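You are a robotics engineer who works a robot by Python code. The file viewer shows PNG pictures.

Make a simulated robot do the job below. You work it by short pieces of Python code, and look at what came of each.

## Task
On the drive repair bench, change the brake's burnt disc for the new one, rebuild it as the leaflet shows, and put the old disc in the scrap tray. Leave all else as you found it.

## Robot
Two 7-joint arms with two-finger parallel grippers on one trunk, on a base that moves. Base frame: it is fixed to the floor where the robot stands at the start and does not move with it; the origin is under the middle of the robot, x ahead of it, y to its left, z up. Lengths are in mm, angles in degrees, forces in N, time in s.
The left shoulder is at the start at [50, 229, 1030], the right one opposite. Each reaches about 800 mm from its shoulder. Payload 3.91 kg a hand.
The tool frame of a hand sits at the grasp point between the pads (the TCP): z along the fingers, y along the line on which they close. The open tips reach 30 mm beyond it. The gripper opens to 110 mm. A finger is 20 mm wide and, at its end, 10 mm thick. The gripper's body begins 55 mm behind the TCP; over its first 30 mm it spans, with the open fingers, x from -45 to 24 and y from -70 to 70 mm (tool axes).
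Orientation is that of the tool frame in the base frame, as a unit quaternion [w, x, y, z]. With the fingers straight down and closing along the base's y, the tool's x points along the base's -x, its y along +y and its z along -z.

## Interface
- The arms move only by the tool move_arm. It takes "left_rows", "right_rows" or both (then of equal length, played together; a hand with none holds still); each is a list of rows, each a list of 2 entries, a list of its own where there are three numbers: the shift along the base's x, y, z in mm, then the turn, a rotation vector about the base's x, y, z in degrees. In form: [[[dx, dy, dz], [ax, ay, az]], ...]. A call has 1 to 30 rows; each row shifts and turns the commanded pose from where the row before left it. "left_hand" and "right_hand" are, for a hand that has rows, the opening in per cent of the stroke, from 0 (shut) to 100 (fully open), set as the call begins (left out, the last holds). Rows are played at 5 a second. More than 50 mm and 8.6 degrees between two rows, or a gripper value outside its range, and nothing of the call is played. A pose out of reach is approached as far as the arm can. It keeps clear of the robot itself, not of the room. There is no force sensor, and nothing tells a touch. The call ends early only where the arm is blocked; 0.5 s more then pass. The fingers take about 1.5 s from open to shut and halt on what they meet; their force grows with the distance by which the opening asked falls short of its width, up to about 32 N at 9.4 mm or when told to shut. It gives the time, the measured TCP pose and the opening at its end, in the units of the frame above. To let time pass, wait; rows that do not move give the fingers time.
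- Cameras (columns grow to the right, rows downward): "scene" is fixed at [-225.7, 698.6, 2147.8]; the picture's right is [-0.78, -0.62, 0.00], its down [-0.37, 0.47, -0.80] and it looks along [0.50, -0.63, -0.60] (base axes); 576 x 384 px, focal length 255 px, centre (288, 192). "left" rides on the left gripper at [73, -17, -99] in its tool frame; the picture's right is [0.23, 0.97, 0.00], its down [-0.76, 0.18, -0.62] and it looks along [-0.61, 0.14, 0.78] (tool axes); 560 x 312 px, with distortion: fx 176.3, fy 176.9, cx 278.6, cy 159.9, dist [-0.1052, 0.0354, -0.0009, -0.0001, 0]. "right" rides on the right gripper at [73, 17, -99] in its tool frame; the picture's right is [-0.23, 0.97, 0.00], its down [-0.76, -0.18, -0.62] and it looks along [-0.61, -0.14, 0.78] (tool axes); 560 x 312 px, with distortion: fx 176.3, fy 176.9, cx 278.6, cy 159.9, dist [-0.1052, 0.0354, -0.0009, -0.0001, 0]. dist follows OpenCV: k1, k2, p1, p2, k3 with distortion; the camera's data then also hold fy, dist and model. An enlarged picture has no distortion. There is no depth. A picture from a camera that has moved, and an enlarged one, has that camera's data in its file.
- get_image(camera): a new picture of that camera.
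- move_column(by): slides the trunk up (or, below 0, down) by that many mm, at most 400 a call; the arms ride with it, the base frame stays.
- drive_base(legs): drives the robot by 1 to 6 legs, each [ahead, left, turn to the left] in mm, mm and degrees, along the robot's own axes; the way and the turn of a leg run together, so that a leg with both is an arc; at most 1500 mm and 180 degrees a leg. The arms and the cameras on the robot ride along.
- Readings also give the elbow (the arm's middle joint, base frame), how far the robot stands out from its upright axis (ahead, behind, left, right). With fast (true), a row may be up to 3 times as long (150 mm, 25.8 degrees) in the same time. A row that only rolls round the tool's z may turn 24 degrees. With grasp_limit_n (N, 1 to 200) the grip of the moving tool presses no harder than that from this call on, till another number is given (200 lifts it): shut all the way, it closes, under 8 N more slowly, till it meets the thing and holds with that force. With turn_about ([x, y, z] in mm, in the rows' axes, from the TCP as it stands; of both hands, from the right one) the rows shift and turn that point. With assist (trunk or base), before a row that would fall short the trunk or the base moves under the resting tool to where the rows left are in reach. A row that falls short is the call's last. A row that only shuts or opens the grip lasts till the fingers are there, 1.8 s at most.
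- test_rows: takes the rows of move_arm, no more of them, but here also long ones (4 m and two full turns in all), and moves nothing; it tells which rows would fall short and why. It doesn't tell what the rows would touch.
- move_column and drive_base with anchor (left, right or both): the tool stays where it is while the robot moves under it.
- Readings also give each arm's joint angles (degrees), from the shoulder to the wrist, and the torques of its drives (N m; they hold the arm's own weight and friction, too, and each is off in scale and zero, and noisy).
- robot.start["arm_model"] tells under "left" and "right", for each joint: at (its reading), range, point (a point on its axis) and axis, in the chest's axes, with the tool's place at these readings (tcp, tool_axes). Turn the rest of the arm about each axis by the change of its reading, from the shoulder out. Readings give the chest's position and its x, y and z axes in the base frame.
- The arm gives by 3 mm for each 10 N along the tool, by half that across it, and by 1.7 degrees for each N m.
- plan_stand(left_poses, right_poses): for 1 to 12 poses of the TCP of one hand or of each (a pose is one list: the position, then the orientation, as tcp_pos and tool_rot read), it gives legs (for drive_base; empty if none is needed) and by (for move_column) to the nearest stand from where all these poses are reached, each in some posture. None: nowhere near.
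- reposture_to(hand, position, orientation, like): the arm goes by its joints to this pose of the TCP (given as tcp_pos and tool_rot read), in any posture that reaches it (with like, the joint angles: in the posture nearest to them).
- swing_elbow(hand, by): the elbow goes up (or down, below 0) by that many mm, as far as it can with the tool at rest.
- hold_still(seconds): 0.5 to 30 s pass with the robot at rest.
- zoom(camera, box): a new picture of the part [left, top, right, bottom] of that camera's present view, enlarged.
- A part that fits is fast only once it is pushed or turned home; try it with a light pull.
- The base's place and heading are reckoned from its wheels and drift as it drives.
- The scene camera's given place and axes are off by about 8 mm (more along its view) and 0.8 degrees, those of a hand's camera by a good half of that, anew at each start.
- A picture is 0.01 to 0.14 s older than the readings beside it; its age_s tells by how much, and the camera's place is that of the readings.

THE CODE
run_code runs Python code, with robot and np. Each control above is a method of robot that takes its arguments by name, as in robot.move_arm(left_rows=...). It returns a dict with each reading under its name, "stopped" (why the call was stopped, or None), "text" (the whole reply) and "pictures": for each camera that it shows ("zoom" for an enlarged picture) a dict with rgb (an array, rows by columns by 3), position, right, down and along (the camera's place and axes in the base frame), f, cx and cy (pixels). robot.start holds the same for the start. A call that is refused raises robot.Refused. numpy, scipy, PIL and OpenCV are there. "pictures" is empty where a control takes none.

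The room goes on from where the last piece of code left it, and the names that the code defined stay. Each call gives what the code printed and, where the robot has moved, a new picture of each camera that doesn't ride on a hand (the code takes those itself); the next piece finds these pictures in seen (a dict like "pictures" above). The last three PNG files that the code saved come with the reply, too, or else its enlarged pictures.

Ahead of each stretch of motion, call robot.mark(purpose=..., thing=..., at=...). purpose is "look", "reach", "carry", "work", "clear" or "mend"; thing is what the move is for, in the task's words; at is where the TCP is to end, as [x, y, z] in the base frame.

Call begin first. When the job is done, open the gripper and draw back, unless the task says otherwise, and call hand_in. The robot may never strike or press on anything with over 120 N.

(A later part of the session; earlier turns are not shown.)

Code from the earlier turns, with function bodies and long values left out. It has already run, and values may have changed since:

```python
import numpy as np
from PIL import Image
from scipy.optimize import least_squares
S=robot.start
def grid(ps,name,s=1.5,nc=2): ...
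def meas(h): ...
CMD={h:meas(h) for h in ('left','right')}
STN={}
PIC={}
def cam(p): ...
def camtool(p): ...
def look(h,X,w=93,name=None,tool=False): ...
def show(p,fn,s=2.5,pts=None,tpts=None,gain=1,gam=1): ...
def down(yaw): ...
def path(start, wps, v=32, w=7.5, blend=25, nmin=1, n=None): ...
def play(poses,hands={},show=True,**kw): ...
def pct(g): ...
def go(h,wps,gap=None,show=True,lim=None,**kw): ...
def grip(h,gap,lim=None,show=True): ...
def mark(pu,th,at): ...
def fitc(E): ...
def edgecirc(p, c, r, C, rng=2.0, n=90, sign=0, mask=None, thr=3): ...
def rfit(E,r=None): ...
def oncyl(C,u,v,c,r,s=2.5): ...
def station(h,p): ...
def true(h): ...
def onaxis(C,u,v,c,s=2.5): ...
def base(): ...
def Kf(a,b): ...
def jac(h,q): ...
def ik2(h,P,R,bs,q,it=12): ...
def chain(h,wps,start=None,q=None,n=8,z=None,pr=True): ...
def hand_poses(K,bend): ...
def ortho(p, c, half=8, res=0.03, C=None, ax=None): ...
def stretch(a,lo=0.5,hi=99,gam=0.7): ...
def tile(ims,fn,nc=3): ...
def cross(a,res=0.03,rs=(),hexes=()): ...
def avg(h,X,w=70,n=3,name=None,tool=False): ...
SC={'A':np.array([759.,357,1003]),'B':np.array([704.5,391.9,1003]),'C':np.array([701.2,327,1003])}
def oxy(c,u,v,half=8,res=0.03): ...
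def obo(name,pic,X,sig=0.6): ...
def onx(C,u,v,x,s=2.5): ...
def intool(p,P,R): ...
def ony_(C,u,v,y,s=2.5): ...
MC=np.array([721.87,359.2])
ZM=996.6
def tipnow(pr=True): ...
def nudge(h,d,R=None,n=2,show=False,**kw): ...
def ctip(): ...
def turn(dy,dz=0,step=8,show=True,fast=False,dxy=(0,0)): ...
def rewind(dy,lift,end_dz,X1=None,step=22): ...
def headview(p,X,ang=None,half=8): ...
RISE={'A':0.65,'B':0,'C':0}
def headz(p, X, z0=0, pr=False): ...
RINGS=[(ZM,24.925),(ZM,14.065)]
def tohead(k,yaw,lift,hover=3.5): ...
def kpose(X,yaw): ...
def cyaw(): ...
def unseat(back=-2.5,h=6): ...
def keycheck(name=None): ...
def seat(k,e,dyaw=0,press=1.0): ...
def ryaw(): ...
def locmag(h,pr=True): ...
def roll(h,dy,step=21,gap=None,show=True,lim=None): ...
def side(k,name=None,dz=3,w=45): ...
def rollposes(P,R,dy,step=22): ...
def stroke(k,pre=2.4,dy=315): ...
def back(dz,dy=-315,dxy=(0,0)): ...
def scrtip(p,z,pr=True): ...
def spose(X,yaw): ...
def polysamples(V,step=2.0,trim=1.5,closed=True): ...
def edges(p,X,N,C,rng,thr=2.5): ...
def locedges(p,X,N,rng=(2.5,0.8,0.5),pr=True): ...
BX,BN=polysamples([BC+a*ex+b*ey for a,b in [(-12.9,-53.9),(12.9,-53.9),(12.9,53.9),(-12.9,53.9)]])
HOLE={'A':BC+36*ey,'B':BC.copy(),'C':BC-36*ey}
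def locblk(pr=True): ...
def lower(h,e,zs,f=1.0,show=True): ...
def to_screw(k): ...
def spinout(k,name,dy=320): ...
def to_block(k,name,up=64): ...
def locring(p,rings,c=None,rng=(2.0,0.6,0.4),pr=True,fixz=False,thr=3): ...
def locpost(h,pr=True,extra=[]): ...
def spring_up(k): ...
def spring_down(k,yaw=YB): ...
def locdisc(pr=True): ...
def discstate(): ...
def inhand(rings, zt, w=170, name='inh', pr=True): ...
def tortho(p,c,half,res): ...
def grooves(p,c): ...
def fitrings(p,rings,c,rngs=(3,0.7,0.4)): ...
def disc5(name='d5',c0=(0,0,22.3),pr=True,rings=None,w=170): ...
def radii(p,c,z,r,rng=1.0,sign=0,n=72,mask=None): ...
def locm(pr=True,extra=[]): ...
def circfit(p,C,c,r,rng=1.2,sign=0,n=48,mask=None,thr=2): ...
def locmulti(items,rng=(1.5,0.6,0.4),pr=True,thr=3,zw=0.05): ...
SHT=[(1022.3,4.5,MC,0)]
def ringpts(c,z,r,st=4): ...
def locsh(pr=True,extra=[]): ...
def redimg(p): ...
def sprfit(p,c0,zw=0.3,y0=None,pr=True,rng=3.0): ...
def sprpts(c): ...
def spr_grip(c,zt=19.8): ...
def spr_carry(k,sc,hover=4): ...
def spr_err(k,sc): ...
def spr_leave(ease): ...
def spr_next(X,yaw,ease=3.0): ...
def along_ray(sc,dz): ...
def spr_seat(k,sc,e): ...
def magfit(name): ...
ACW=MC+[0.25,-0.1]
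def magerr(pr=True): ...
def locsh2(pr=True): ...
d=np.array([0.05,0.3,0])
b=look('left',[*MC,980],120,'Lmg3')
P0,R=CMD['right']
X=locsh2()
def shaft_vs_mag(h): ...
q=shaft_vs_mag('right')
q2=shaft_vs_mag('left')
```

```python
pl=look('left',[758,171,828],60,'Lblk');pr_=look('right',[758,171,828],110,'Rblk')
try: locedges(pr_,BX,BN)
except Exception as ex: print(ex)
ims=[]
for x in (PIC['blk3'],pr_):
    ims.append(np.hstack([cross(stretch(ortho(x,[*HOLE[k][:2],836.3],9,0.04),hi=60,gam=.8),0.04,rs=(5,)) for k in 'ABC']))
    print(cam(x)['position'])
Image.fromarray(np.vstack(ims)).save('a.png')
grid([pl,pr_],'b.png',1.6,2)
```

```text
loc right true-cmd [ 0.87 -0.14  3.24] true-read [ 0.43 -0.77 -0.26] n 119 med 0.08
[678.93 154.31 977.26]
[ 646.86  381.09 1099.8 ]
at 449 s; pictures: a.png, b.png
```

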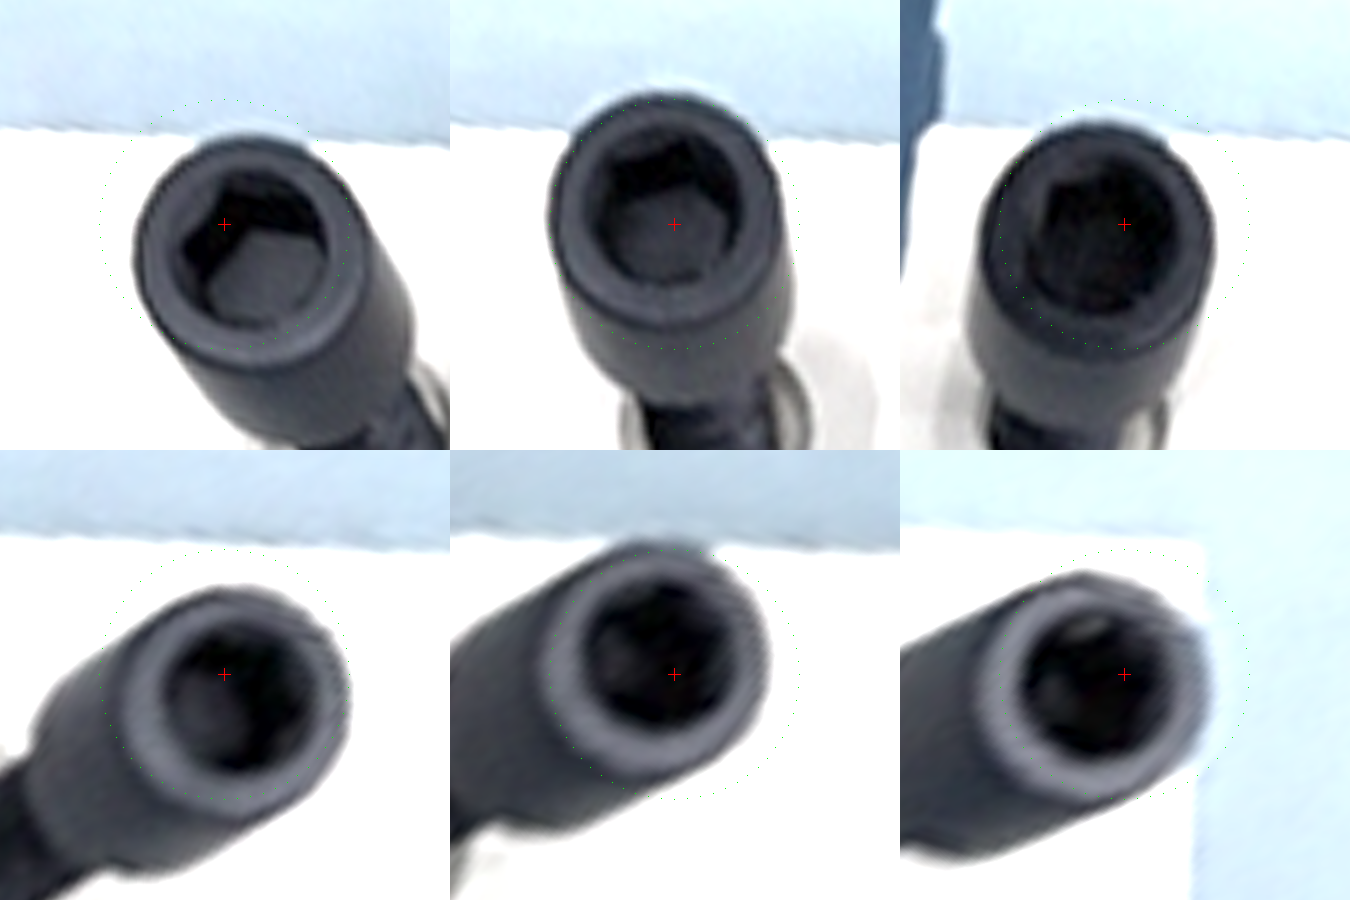

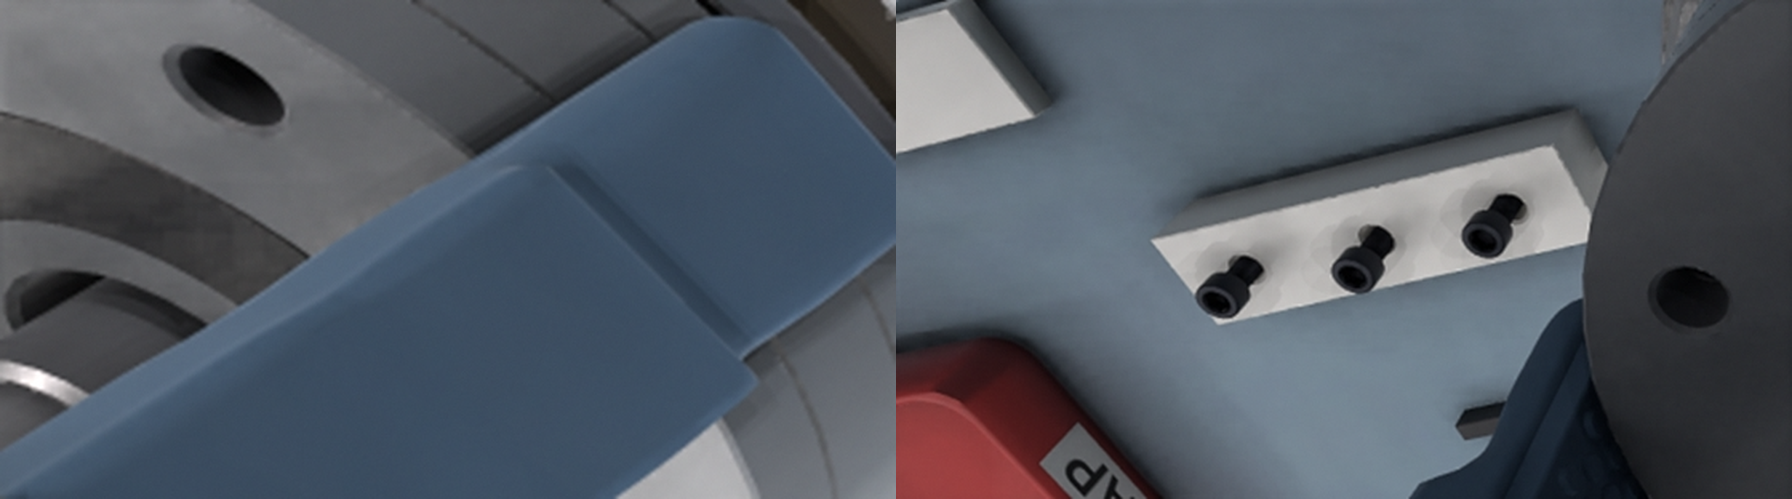

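```python
HD={'A':HOLE['A'][:2]+[-1.05,-0.9],'B':HOLE['B'][:2]+[0.55,0.5],'C':HOLE['C'][:2]+[-0.4,1.0]};HY={'A':-48,'B':-48,'C':20}
P0,R=CMD['right']
mark('clear','magnet body',P0+[0,0,60])
play({'right':[(P0,R),(P0,R)]+path((P0,R),[(P0+[0,0,62],R,24)])},{'right':pct(106)},show=False)
X=HD['A']+[-0.6,0.9];y=HY['A']
mark('reach','first screw',[*X,860])
go('right',[([745,262,1055],down(-18)),([X[0],X[1],960],down(y)),([*X,884],down(y)),([*X,870],down(y),14)],gap=18,v=34,blend=12)
def headfit(p,c0,zw=3,pr=True):
    # head top in the tool frame: far arc of the top and near arc of the lower edge, dark on light
    C=camtool(p);o=C['position'];c=np.array(c0,float)
    for rg in (3.0,0.8,0.5):
        a0=np.degrees(np.arctan2(o[1]-c[1],o[0]-c[0]));D=[]
        for dz,aa,r,w in ((5.7,a0,4.85,85),(0.4,a0+180,4.85,80)):
            E=edgecirc(p,c+[0,0,dz],r,C,rg,n=72,sign=1,thr=4,mask=lambda a:abs((a-aa+180)%360-180)<w and not(dz>1 and abs((a-aa+180)%360-180)<45))
            if len(E): D.append(np.c_[E-o,np.full(len(E),dz),np.full(len(E),r)])
        D=np.vstack(D)
        def f(x):
            X=o+D[:,:3]*((x[2]+D[:,3]-o[2])/D[:,2])[:,None]
            return np.r_[np.linalg.norm(X[:,:2]-x[:2],axis=1)-D[:,4],zw*(x[2]-c0[2])]
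        so=least_squares(f,c,loss='soft_l1',f_scale=0.15);c=so.x
    if pr: print('head top in tool',c,len(D),round(np.median(so.fun[:-1]),3),round(np.median(np.abs(so.fun[:-1])),3))
    return c
Pb,Rb=locblk()
p=look('right',[0,0,38],70,'hd',tool=True);c=headfit(p,[0,0,Pb[2]-836.3]);print(Pb+Rb@c-HOLE['A'])
show(p,'a.png',2,tpts=ringpts(c,c[2]+0.4,4.85,20)+ringpts(c,c[2]+5.7,4.85,20))
pl=look('left',[*MC,990],120,'Lmag4');locring(pl,RINGS);show(pl,'b.png',2,gain=1.2,pts=ringpts(MC,996.6,46.9)+ringpts(MC,968.7,47)+ringpts(MC,1022.3,4.5,20))
```

```text
t453.9 right P[758.6 206.8 870.8] err[ 0.29 -0.21  0.8 ] rerr[ 0.05  0.1  -0.05] yaw-48.1 gap18.4 q[74.7, 22.8, -98.8, 104.7, -107.7, 79.6, -37.1] tq[13.24, -0.57, 6.0, 1.69, -0.07, 0.02, 0.13] cz1201.1
loc right true-cmd [-1.12 -0.08  1.94] true-read [-0.84 -0.41  1.31] n 61 med 0.071
head top in tool [-1.67  1.07 35.63] 46 0.007 0.035
[-0.95 -0.58 16.4 ]
loc left true-cmd [ 1.52  0.83 -0.58] true-read [ 0.11 -0.04 -0.45] n 204 med 0.053
at 454 s; pictures: scene, a.png, b.png
```

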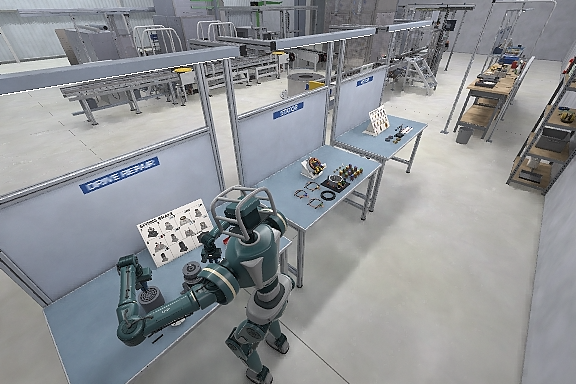

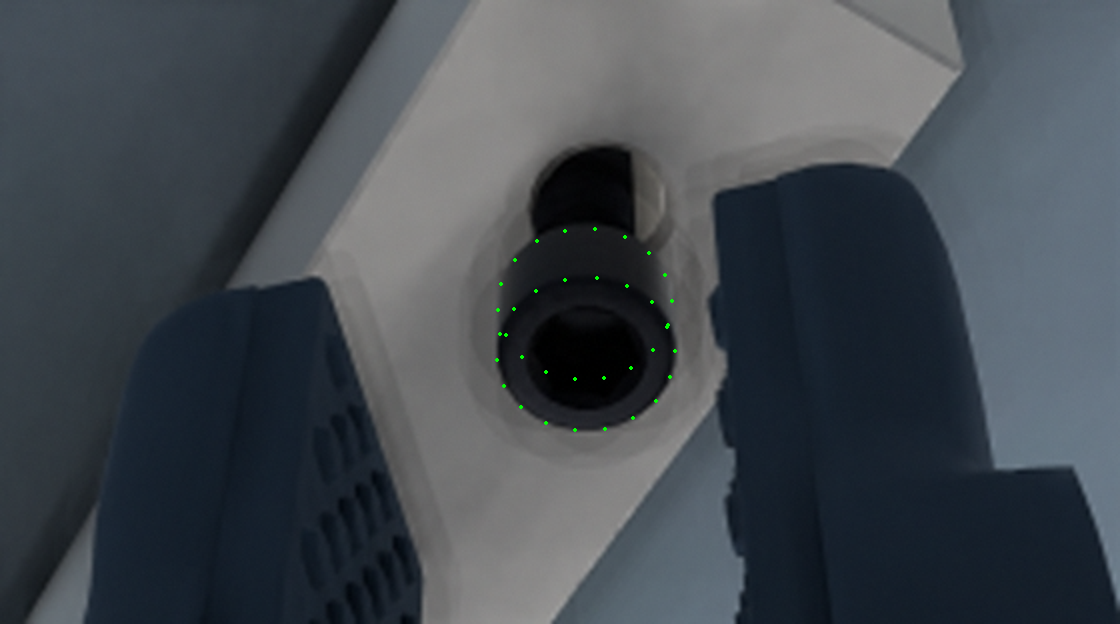

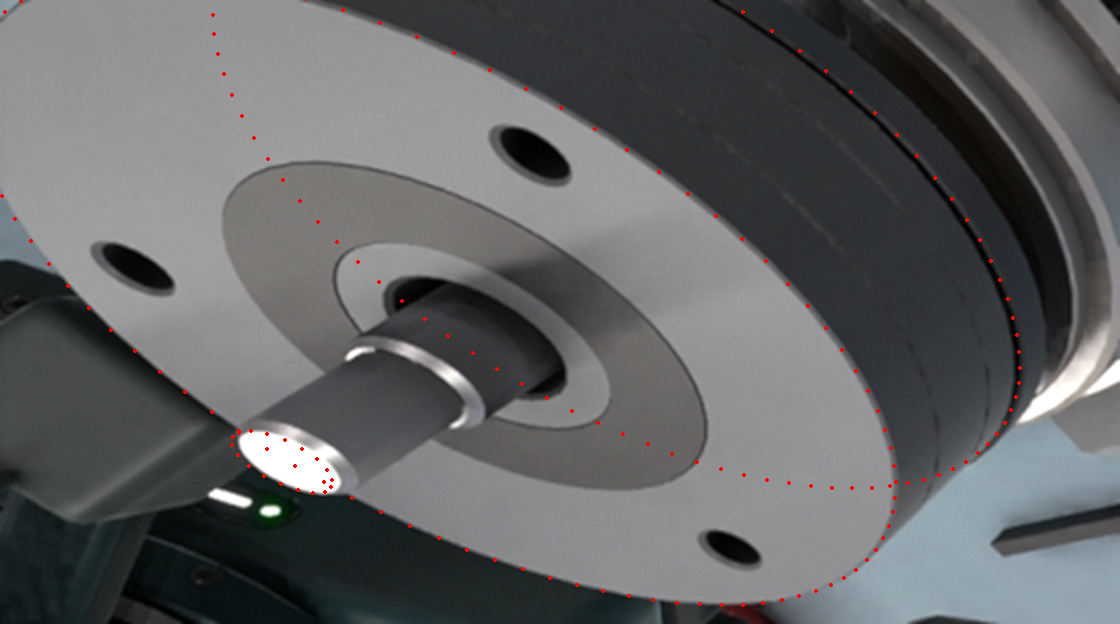

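```python
def scr_pick(k,c,name):
    Pb,Rb=true('right');hole=Rb.T@(HOLE[k]-Pb)
    P0,R=CMD['right'];d=R@np.array([c[0],(hole[1]*2+c[1])/3,0])*0.75;dz=23.2-c[2]
    mark('reach',name,P0+d+[0,0,dz])
    play({'right':[(P0+d*f+[0,0,dz*g],R) for f,g in ((0.8,0.25),(1,0.7),(1,1))]},show=False)
    grip('right',0,lim=200)
    Pb,Rb=locblk();zt=Pb[2]-836.3
    P0,R=CMD['right'];mark('carry',name,[*SC[k][:2],1031])
    play({'right':[(P0+[0,0,z],R) for z in (3,9,17,26,32)]})
    p=avg('right',[0,0,42],93,2,'si',tool=True)
    t=scrtip(p,zt+34.3);h=headfit(p,[0,0,zt]);print('zt',zt)
    return p,h,t
p,h,t=scr_pick('A',c,'first screw')
show(p,'a.png',2,gam=0.7,tpts=ringpts(h,h[2]+0.4,4.85,20)+ringpts(h,h[2]+5.7,4.85,20)+ringpts(t,t[2],2.9,30))
```

```text
t455.3 right P[760.1 206.6 857.8] err[-0.06 -0.4   0.23] rerr[ 0.05  0.1  -0.05] yaw-48.1 gap8.6 q[73.5, 22.4, -99.6, 103.1, -108.8, 78.4, -37.9] tq[12.48, -0.99, 6.03, 1.32, -0.07, 0.01, 0.08] cz1201.1
loc right true-cmd [-1.13  0.13  1.51] true-read [-0.34  0.25  1.3 ] n 65 med 0.091
t456.7 right P[760.9 206.7 890.6] err[ 0.74 -0.3   1.03] rerr[-0.06  0.15 -0.05] yaw-48.1 gap8.6 q[76.5, 23.3, -97.3, 105.9, -105.5, 81.5, -37.2] tq[13.01, -0.78, 6.28, 1.36, -0.05, -0.01, 0.07] cz1201.1
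screw tip [-0.03 -0.27 57.08] 0.008738137806579616 26
head top in tool [-0.6  -0.05 22.78] 25 0.028 0.048
zt 22.778516835991013
at 457 s; pictures: scene, a.png
```

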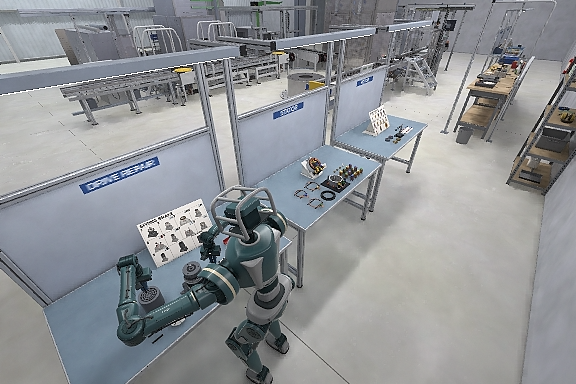

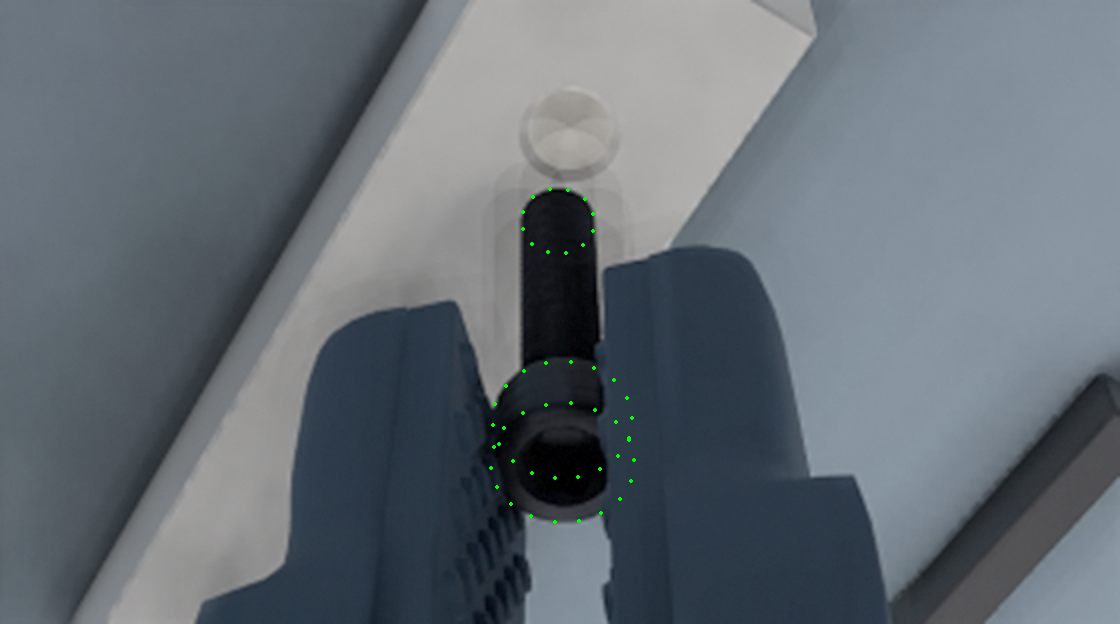

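```python
pm=PIC['mag'] if PIC['mag']['h']=='right' else None
for k in 'ABC':
    r=circfit(PIC['Lmag4'],cam(PIC['Lmag4']),[*SC[k][:2],996.6],4.0,0.5,sign=1);print(k,r[0][:2]-SC[k][:2],r[1:])
Y0=84
def scr_over(k,t,name):
    P0,R0_=CMD['right'];y0=ryaw();R=down(Y0);X=np.array([*SC[k][:2],999.6]);T=X-R@t+[0,0.7,-1.2]
    mark('carry',name,T+[0,0,-26])
    up=1092 if k=='B' else 1070
    w=[(np.array([P0[0],P0[1]+8,980]),down(y0+(Y0-y0)*0.3)),(np.array([(P0[0]+T[0])/2,255,up-4]),down(y0+(Y0-y0)*0.65)),(np.array([T[0],T[1]-4,up]),R),(T,R,10)]
    q,em,mm=chain('right',w,pr=False);assert em<1 and mm>1,(q,em,mm)
    go('right',w,v=34,w=8.2,blend=10)
def tiperr(k,t):
    Pb,Rb=locmag('right');e=Pb+Rb@t-[*SC[k][:2],996.6];print('tip - hole',e);return e
scr_over('A',t,'first screw')
p=avg('right',[0,0,48],70,2,'si2',tool=True);t2=scrtip(p,t[2])
e=tiperr('A',t2)
b=look('left',SC['A']+[0,0,0],47,'Ls')
show(p,'a.png',2,gam=0.7,pts=ringpts(SC['A'],996.6,4,20),tpts=ringpts(t2,t2[2],2.9,30));show(b,'b.png',2,pts=ringpts(SC['A'],996.6,4,20)+ringpts(SC['A'][:2]+e[:2],996.6+e[2],2.9,30))
```

```text
A [ 0.02 -0.01] (np.float64(3.8355032958474498), 40, np.float64(0.019781242489589124))
B [-0.06 -0.24] (np.float64(3.89907770445464), 43, np.float64(0.022115969859121787))
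C [ 0.07 -0.11] (np.float64(3.885016277618607), 41, np.float64(0.020658714914798093))
t461.0 right P[ 758.9  357.3 1057. ] err[ 0.31 -0.92  1.52] rerr[-0.01 -0.16 -0.49] yaw83.5 gap8.6 q[93.2, -4.2, -85.4, 80.2, -87.8, 94.9, -169.0] tq[13.92, -0.63, 6.64, -0.14, -0.04, 0.04, 0.15] cz1201.1
screw tip [ 6.1   3.51 57.08] 2.6798671726169232e-08 1
loc right true-cmd [ 0.4  -0.17  1.37] true-read [0.65 0.61 0.18] n 224 med 0.024
tip - hole [-3.81 -5.19  3.16]
at 461 s; pictures: scene, a.png, b.png
```

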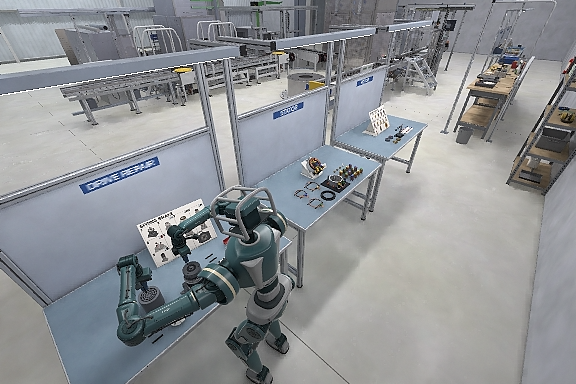

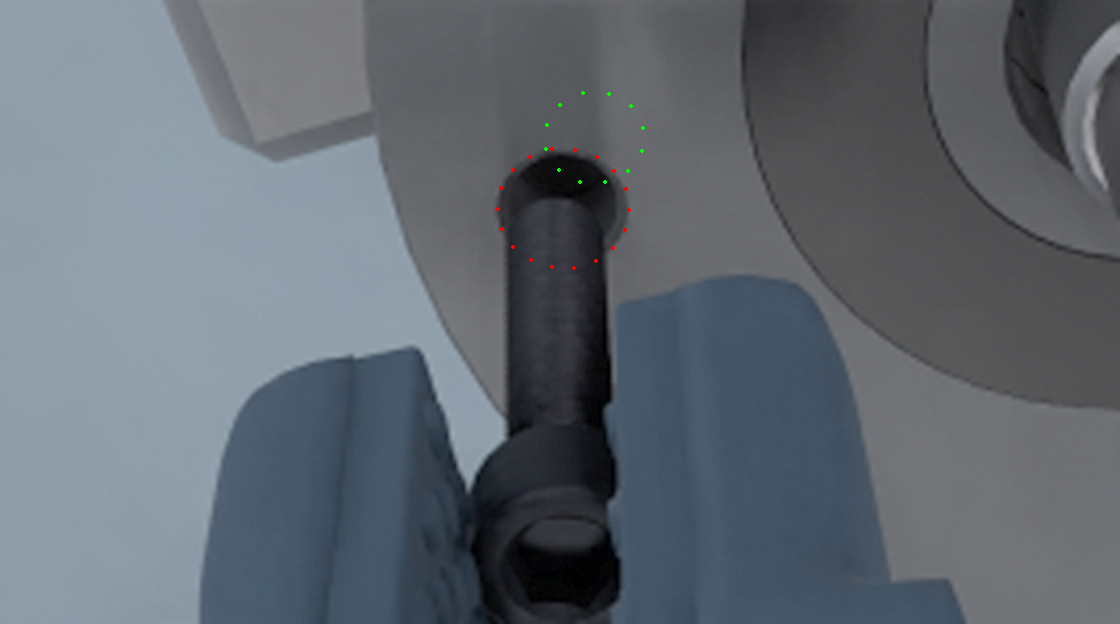

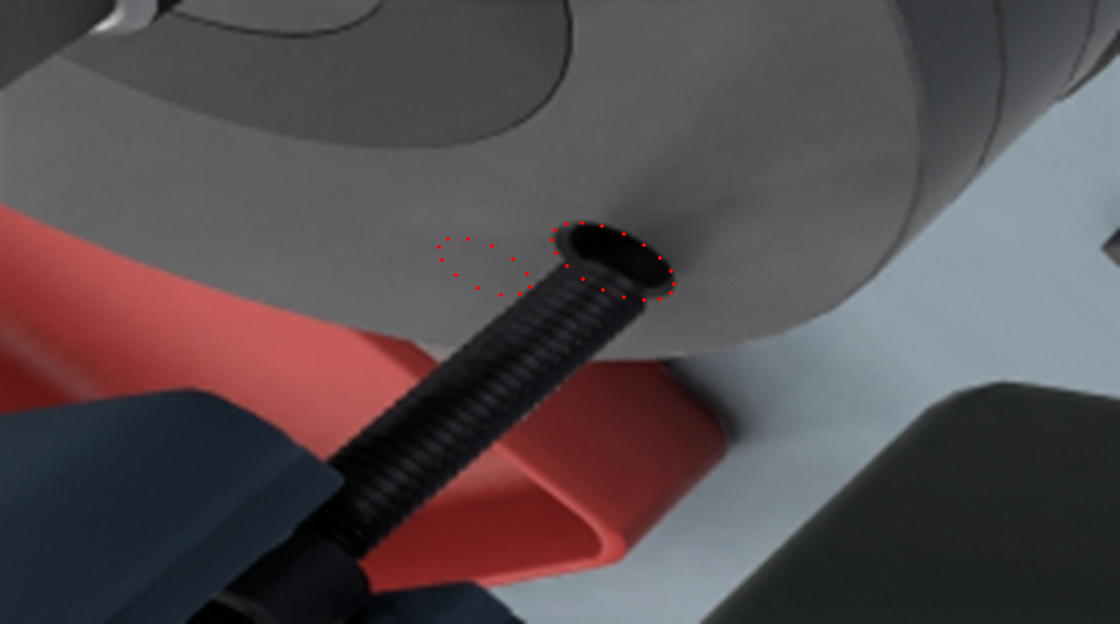

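```python
e=tiperr('A',t);Pb,Rb=true('right');locmag('left')
def shank(k,t,h):
    Pb,Rb=true('right');return sum([ringpts(Pb+Rb@(t*f+h*(1-f)),(Pb+Rb@(t*f+h*(1-f)))[2],2.95,30) for f in (1,0.7,0.4)],[])
show(p,'a.png',2,gam=0.7,pts=ringpts(SC['A'],996.6,3.9,20),tpts=ringpts(t,t[2],2.9,30));show(b,'b.png',2,gam=0.7,pts=ringpts(SC['A'],996.6,3.9,20)+shank('A',t,h))
```

```text
loc right true-cmd [ 0.39 -0.16  1.39] true-read [0.65 0.62 0.19] n 224 med 0.026
tip - hole [0.62 0.49 3.19]
loc left true-cmd [ 1.5   1.08 -0.44] true-read [ 0.1   0.21 -0.31] n 196 med 0.039
at 461 s; pictures: a.png, b.png
```

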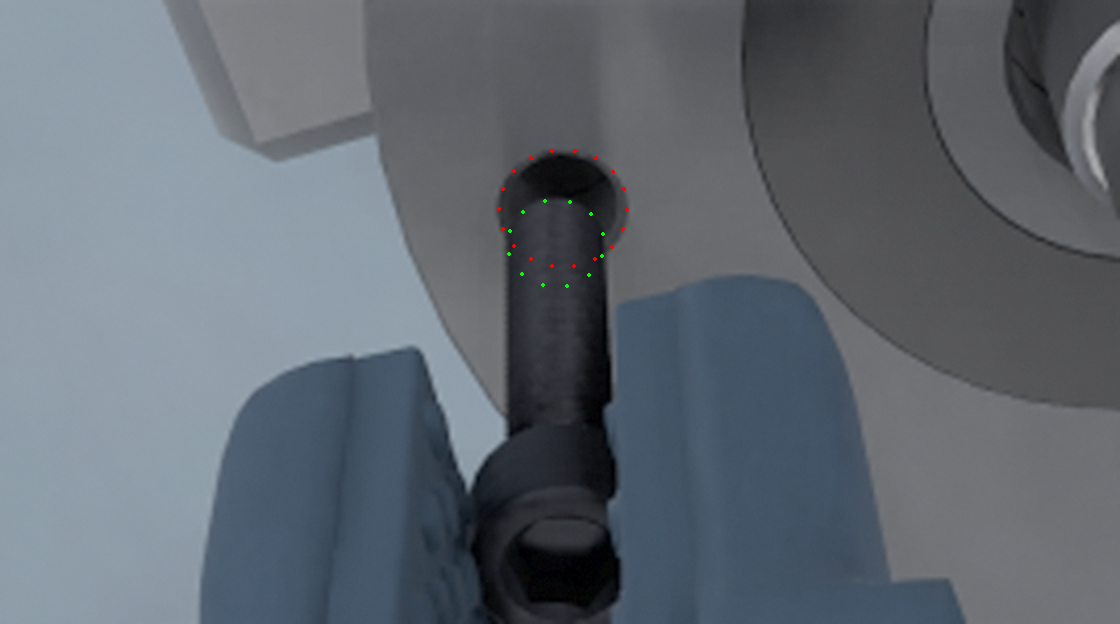

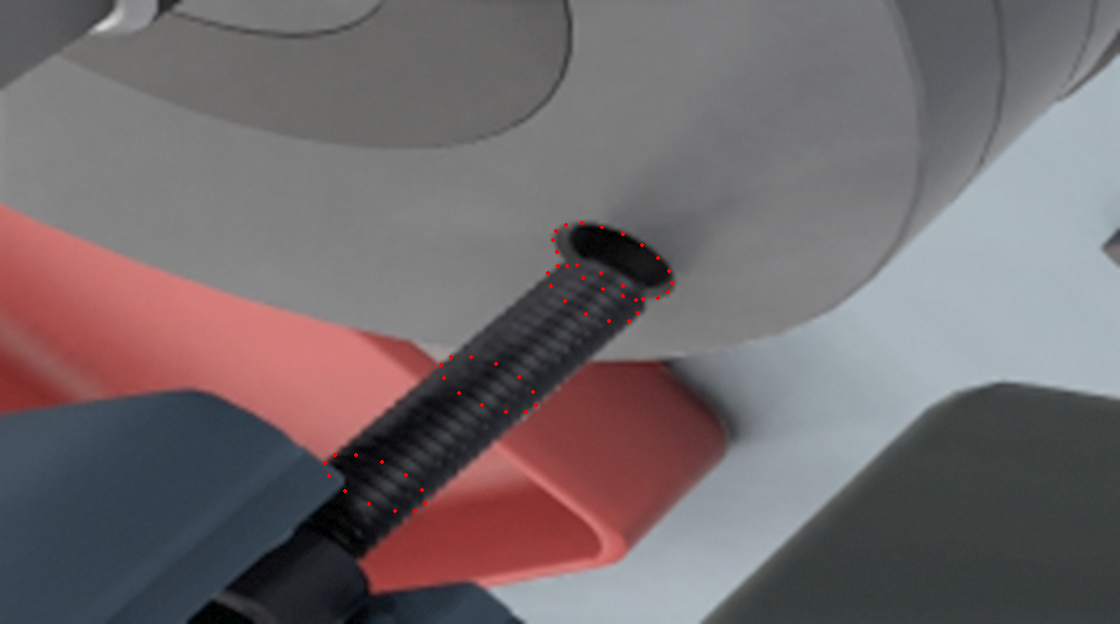

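```python
def scr_state(k,t,h):
    Pb,Rb=locmag('right',False);X=np.array([*SC[k][:2],0]);T=Pb+Rb@t-X;H=Pb+Rb@h-X
    print(k,'t',S['time'],'tip',T,'head',H,'true-cmd',Pb-CMD['right'][0],'yaw',round(ryaw(),1),'gap',S['right_finger_gap'],'tq',S['right_joint torques'],S['stopped']);return T,H,Pb-CMD['right'][0]
P0,R=CMD['right'];d=-0.7*np.array([e[0],e[1],0])
play({'right':[(P0+d+[0,0,z],R) for z in (-0.8,-2.2,-4,-6,-8)]},show=False)
T,H,er=scr_state('A',t,h)
assert T[2]<993.3
P0,R=CMD['right'];d=-0.5*np.r_[(T[:2]+H[:2])/2,0];dz=977.5-T[2]
play({'right':[(P0+d*g+[0,0,dz*g],R) for g in (0.2,0.5,0.8,1)]},show=False)
T,H,er=scr_state('A',t,h)
assert T[2]<978.8
P0,R=CMD['right'];d=-0.5*np.r_[(T[:2]+H[:2])/2,0];dz=972.0-T[2]
play({'right':[(P0+d+[0,0,dz*g],R) for g in (0.25,0.5,0.75,1)]},show=False)
T,H,er=scr_state('A',t,h)
p=avg('right',[0,0,30],70,2,'si3',tool=True);b=look('left',SC['A']+[0,0,0],47,'Ls')
grid([p,b],'a.png',1.6,2)
```

```text
A t 462.3 tip [  0.13   0.57 991.27] head [  -0.1     1.22 1025.57] true-cmd [0.42 0.32 0.87] yaw 84.0 gap 8.6 tq [13.86, -0.02, 5.97, -0.16, -0.13, -0.08, 0.1] None
A t 463.5 tip [ -0.08  -0.42 977.32] head [  -0.34    0.26 1011.62] true-cmd [ 0.17 -0.17  0.69] yaw 84.0 gap 8.6 tq [14.36, 0.04, 6.48, -0.49, -0.02, 0.03, 0.06] None
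A t 464.4 tip [  0.6   -0.64 973.96] head [   0.33    0.02 1008.26] true-cmd [ 0.74 -0.46  2.65] yaw 84.0 gap 8.6 tq [13.49, -0.66, 7.18, 0.15, 0.13, 0.04, 0.06] None
at 464 s; pictures: scene, a.png
```

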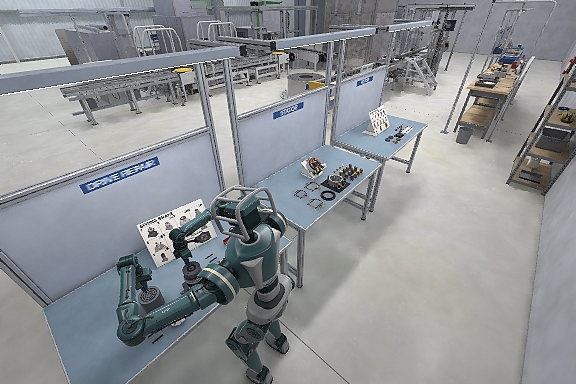

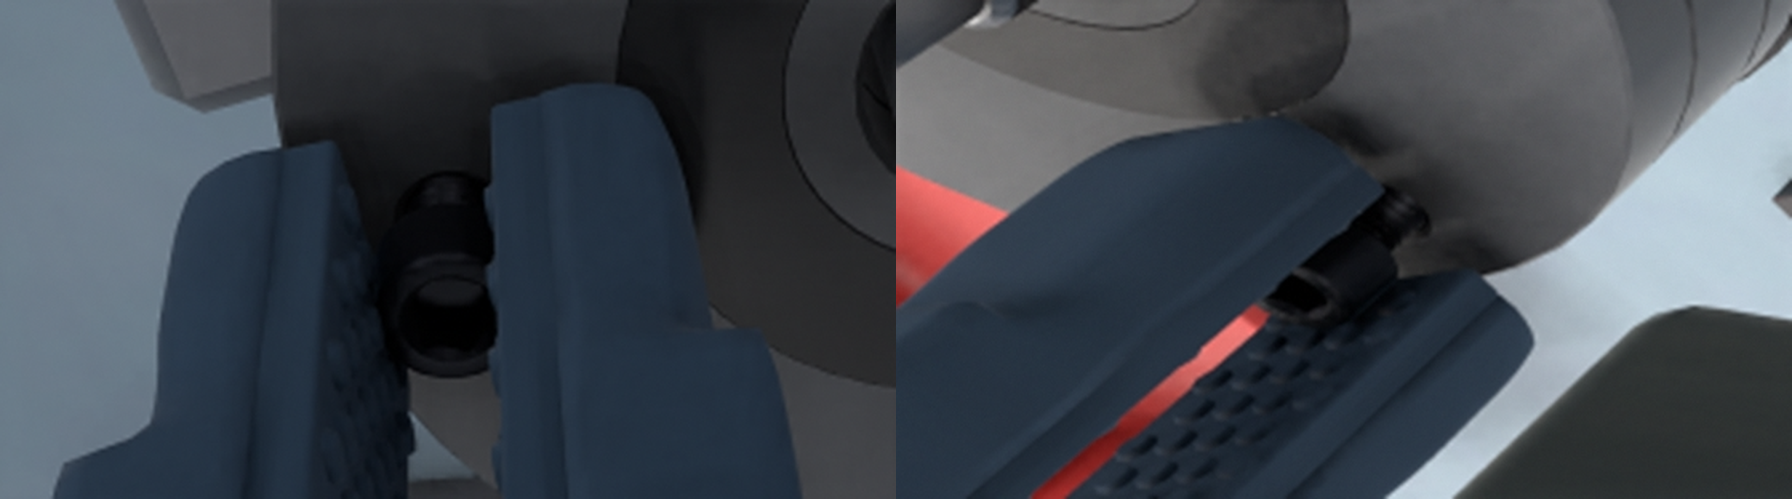

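```python
def rise(k,z0,cam_='right'):
    if cam_=='left':
        locmag('left',False);b=avg('left',[*SC[k][:2],ZM+z0+2],47,2,'Ls')
    else:
        locmag('right',False);b=avg('right',[*SC[k][:2],ZM+z0+2],60,2,'Rs')
    return headz(b,SC[k],z0,True)
mark('work','first screw',[*SC['A'][:2],1027.5])
P,R=CMD['right'];P=P+[-0.15,0.3,-0.2]
play({'right':[(P,R)]+rollposes(P,R,-318)},show=False)
T,H,er=scr_state('A',t,h)
p=avg('right',[0,0,30],70,2,'si3',tool=True);b=look('left',SC['A']+[0,0,0],47,'Ls')
show(p,'a.png',1.6,gam=0.6);show(b,'b.png',1.6,gam=0.6)
h2=headfit(p,h)
```

```text
A t 468.2 tip [  0.94  -0.12 972.34] head [   0.4     0.11 1006.64] true-cmd [ 1.42 -0.73  1.23] yaw -234.0 gap 8.6 tq [13.36, -1.08, 6.41, 0.34, 0.62, -0.05, 0.1] None
head top in tool [ 0.02 -1.24 22.78] 26 -0.043 0.142
at 468 s; pictures: scene, a.png, b.png
```

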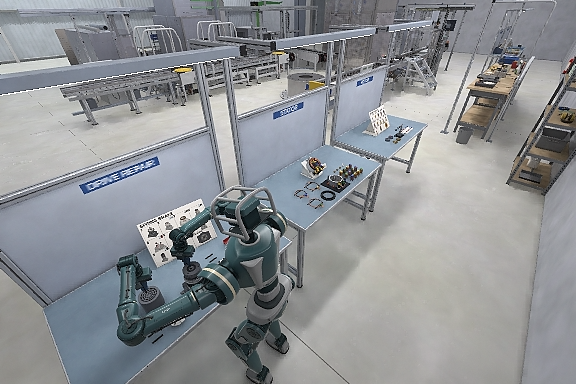

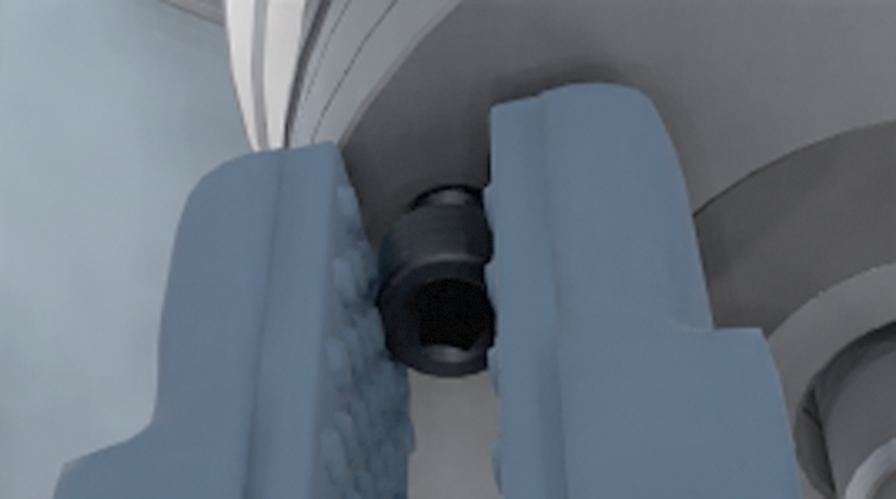

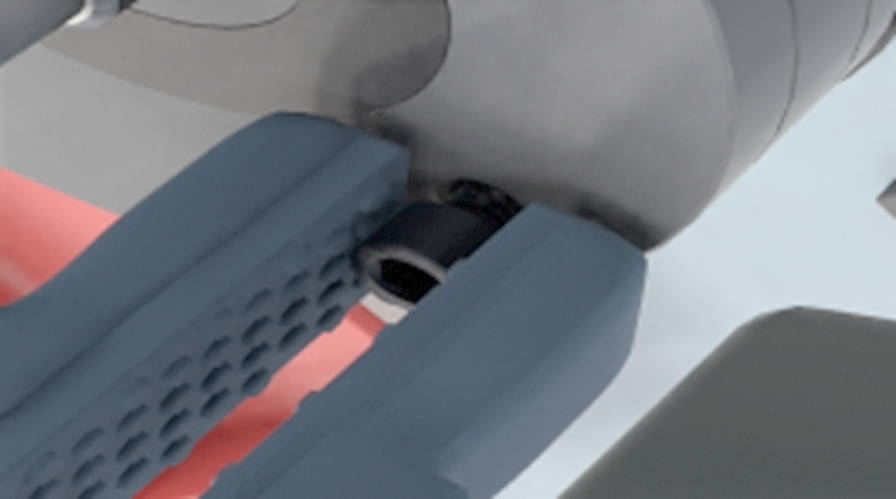

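```python
def rewind_r(k,dz=0,dy=318,dxy=(0,0)):
    P,R=CMD['right'];P=P+[dxy[0],dxy[1],dz]
    play({'right':[(P,R),(P,R)]+rollposes(P,R,dy)},{'right':pct(15)},show=False)
def stroke_in(k,dy=-318,pre=0):
    P0,_=locmag('right',False)
    grip('right',0,show=False)
    P,R=CMD['right'];P=P+[0,0,pre]
    play({'right':([(P,R)] if pre else [])+rollposes(P,R,dy)},show=False)
    P1,_=locmag('right',False)
    print(k,'t',S['time'],'start',P0-[*SC[k][:2],0],'end',P1-[*SC[k][:2],0],'dz',round(P1[2]-P0[2],2),'true-cmd',P1-CMD['right'][0],'gap',S['right_finger_gap'],'tq',S['right_joint torques'],'q7',S['right_joint angles'][6],S['stopped'])
    return P0,P1
Pb,Rb=true('right');print(Pb-[*SC['A'][:2],0],CMD['right'][0]-[*SC['A'][:2],0])
rewind_r('A',dz=-0.4)
r0=rise('A',4.0)
p=PIC['Rs'];show(p,'a.png',1.6,gam=0.6,pts=ringpts(SC['A'],ZM+r0,4.83,20))
stroke_in('A')
```

```text
[   0.67   -0.48 1029.41] [  -0.75    0.25 1028.19]
rise 4.52 side 0.1 0.061529818801727476 18
A t 476.7 start [  -0.29    0.12 1028.71] end [   0.44   -0.06 1027.47] dz -1.24 true-cmd [ 1.19 -0.31 -0.32] gap 8.3 tq [14.82, -1.48, 6.79, -0.01, 0.48, 0.21, 0.13] q7 149.1 None
at 477 s; pictures: scene, a.png
```

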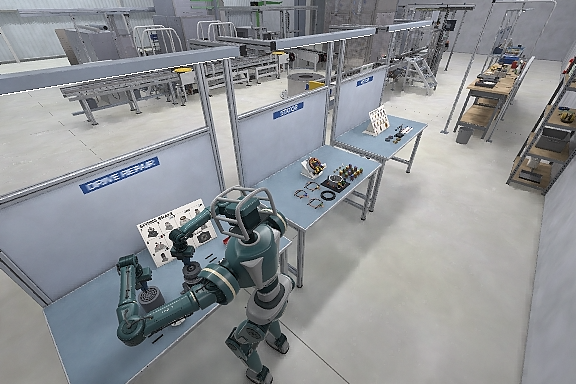

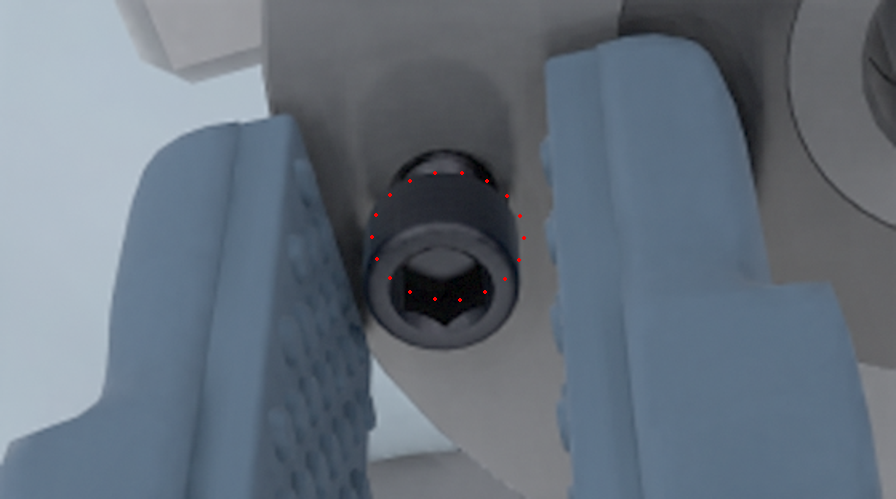

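```python
r=r0-0.9
for i in range(3):
    rewind_r('A');r=rise('A',r)
    if r<0.9: break
    stroke_in('A');r-=0.88
    if S['stopped']: break
p=PIC['Rs'];show(p,'a.png',1.6,gam=0.6)
```

```text
rise 3.78 side -0.16 0.05147391015267999 15
A t 485.1 start [  -0.37   -0.23 1029.01] end [   0.68   -0.36 1027.91] dz -1.1 true-cmd [ 1.43 -0.61  0.12] gap 8.7 tq [14.4, -1.52, 6.94, -0.16, 0.64, 0.18, 0.13] q7 149.0 None
rise 2.04 side -0.01 0.09078416661580624 38
A t 493.6 start [  -0.21   -0.11 1029.23] end [   0.57   -0.23 1028.09] dz -1.14 true-cmd [ 1.32 -0.48  0.3 ] gap 8.6 tq [14.82, -0.87, 7.18, -0.06, 0.27, -0.34, 0.19] q7 148.7 None
rise 1.51 side 0.16 0.038728813904121306 28
A t 502.0 start [  -0.37    0.21 1029.  ] end [   0.33    0.11 1027.8 ] dz -1.2 true-cmd [ 1.08 -0.14  0.02] gap 8.2 tq [14.45, -0.63, 6.75, -0.18, 0.53, 0.4, 0.13] q7 149.1 None
at 502 s; pictures: scene, a.png
```

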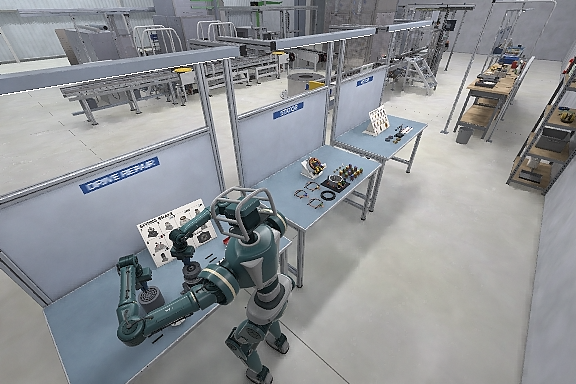

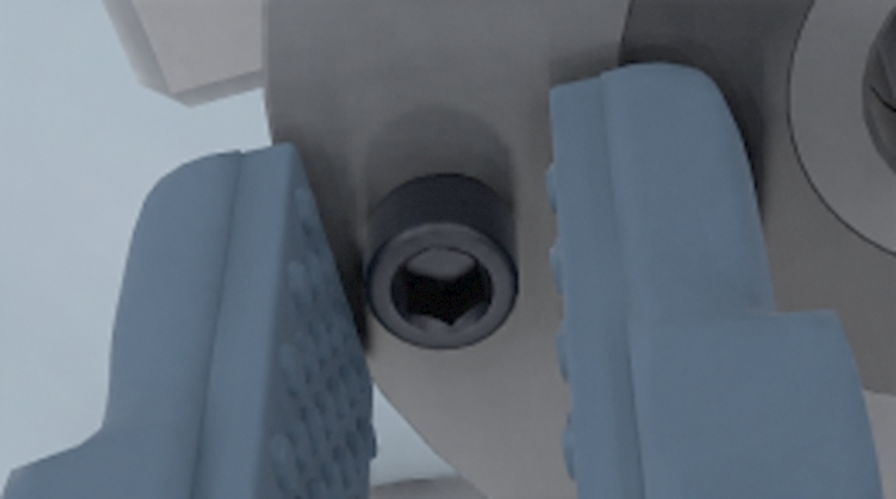

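```python
rewind_r('A');r=rise('A',0.6);rl=rise('A',0.6,'left')
print(RISE)
grid([PIC['Rs'],PIC['Ls']],'a.png',1.6,2)
Image.fromarray(np.hstack([headview(PIC['Rs'],[*SC['A'][:2],1002.3+max(r,0)]),headview(PIC['Ls'],[*SC['A'][:2],1002.3+max(r,0)])])).save('b.png')
```

```text
rise 1.12 side 0.34 0.02630310809463321 21
rise 0.31 side -0.13 0.01761613779867721 16
{'A': 5.5, 'B': 5.224444444444444, 'C': 5.204444444444444}
at 506 s; pictures: scene, a.png, b.png
```

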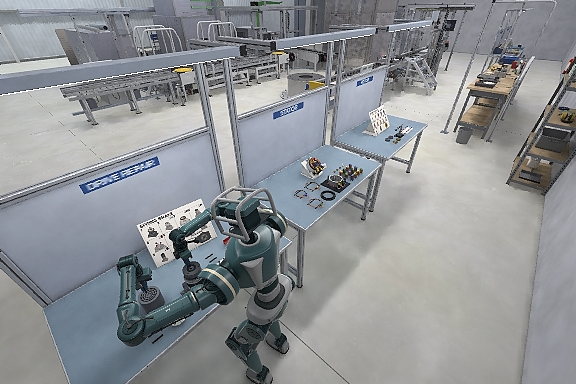

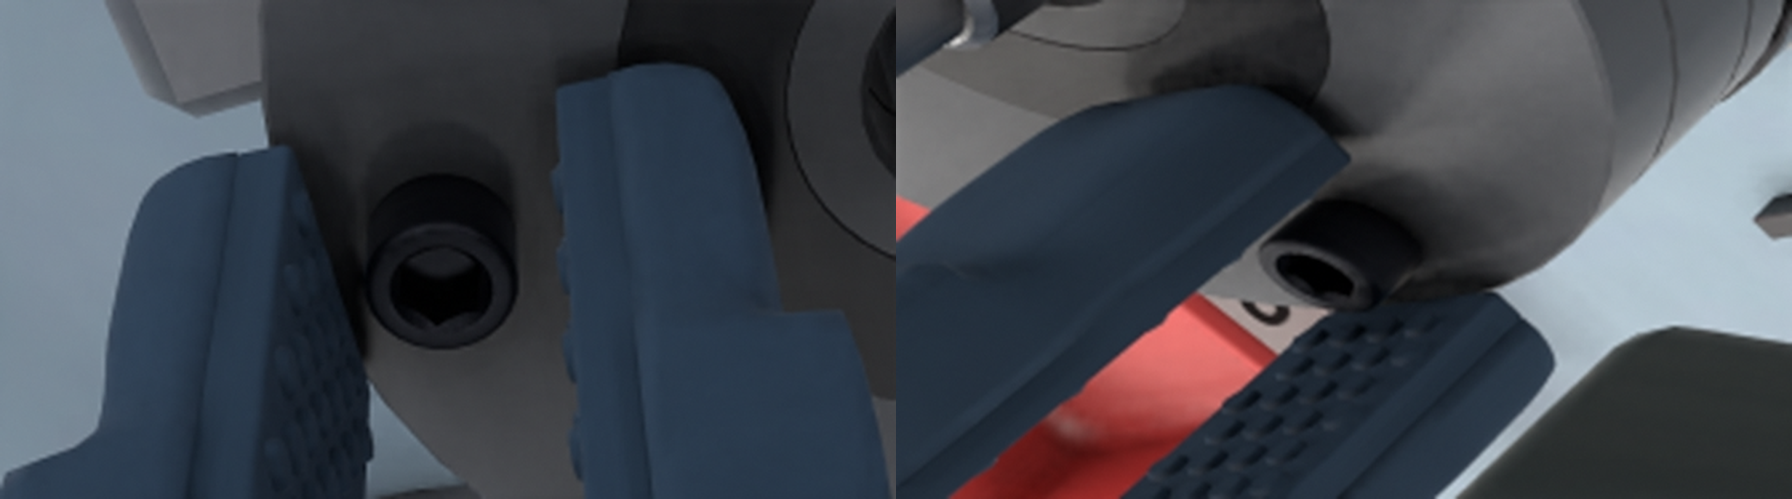

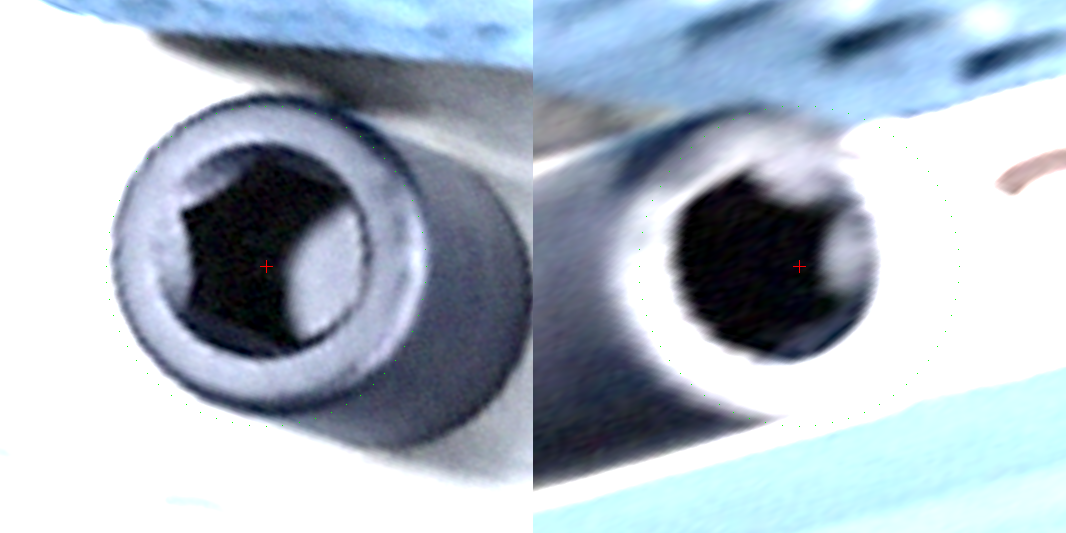

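```python
def sockview(name):
    Pb,Rb=locmag('right',False);p=avg('right',[0,0,26],47,3,name,tool=True)
    k=min('ABC',key=lambda k:np.linalg.norm(SC[k][:2]-Pb[:2]));c=Rb.T@(np.array([*SC[k][:2],1002.6])-Pb)
    return cross(stretch(tortho(p,c,7,0.03),hi=85,gam=.7),0.03,rs=(4.8,))
v0=sockview('v0')
stroke_in('A')
v1=sockview('v1')
Image.fromarray(np.hstack([v0,v1])).save('a.png')
rl=rise('A',0,'left')
```

```text
A t 511.0 start [  -0.72    0.27 1028.66] end [  -0.03    0.48 1028.13] dz -0.53 true-cmd [0.72 0.23 0.35] gap 8.5 tq [12.97, 0.24, 6.18, -0.02, 0.33, 0.35, 0.22] q7 148.6 None
rise -0.15 side -0.07 0.024880257299788155 26
at 511 s; pictures: scene, a.png
```

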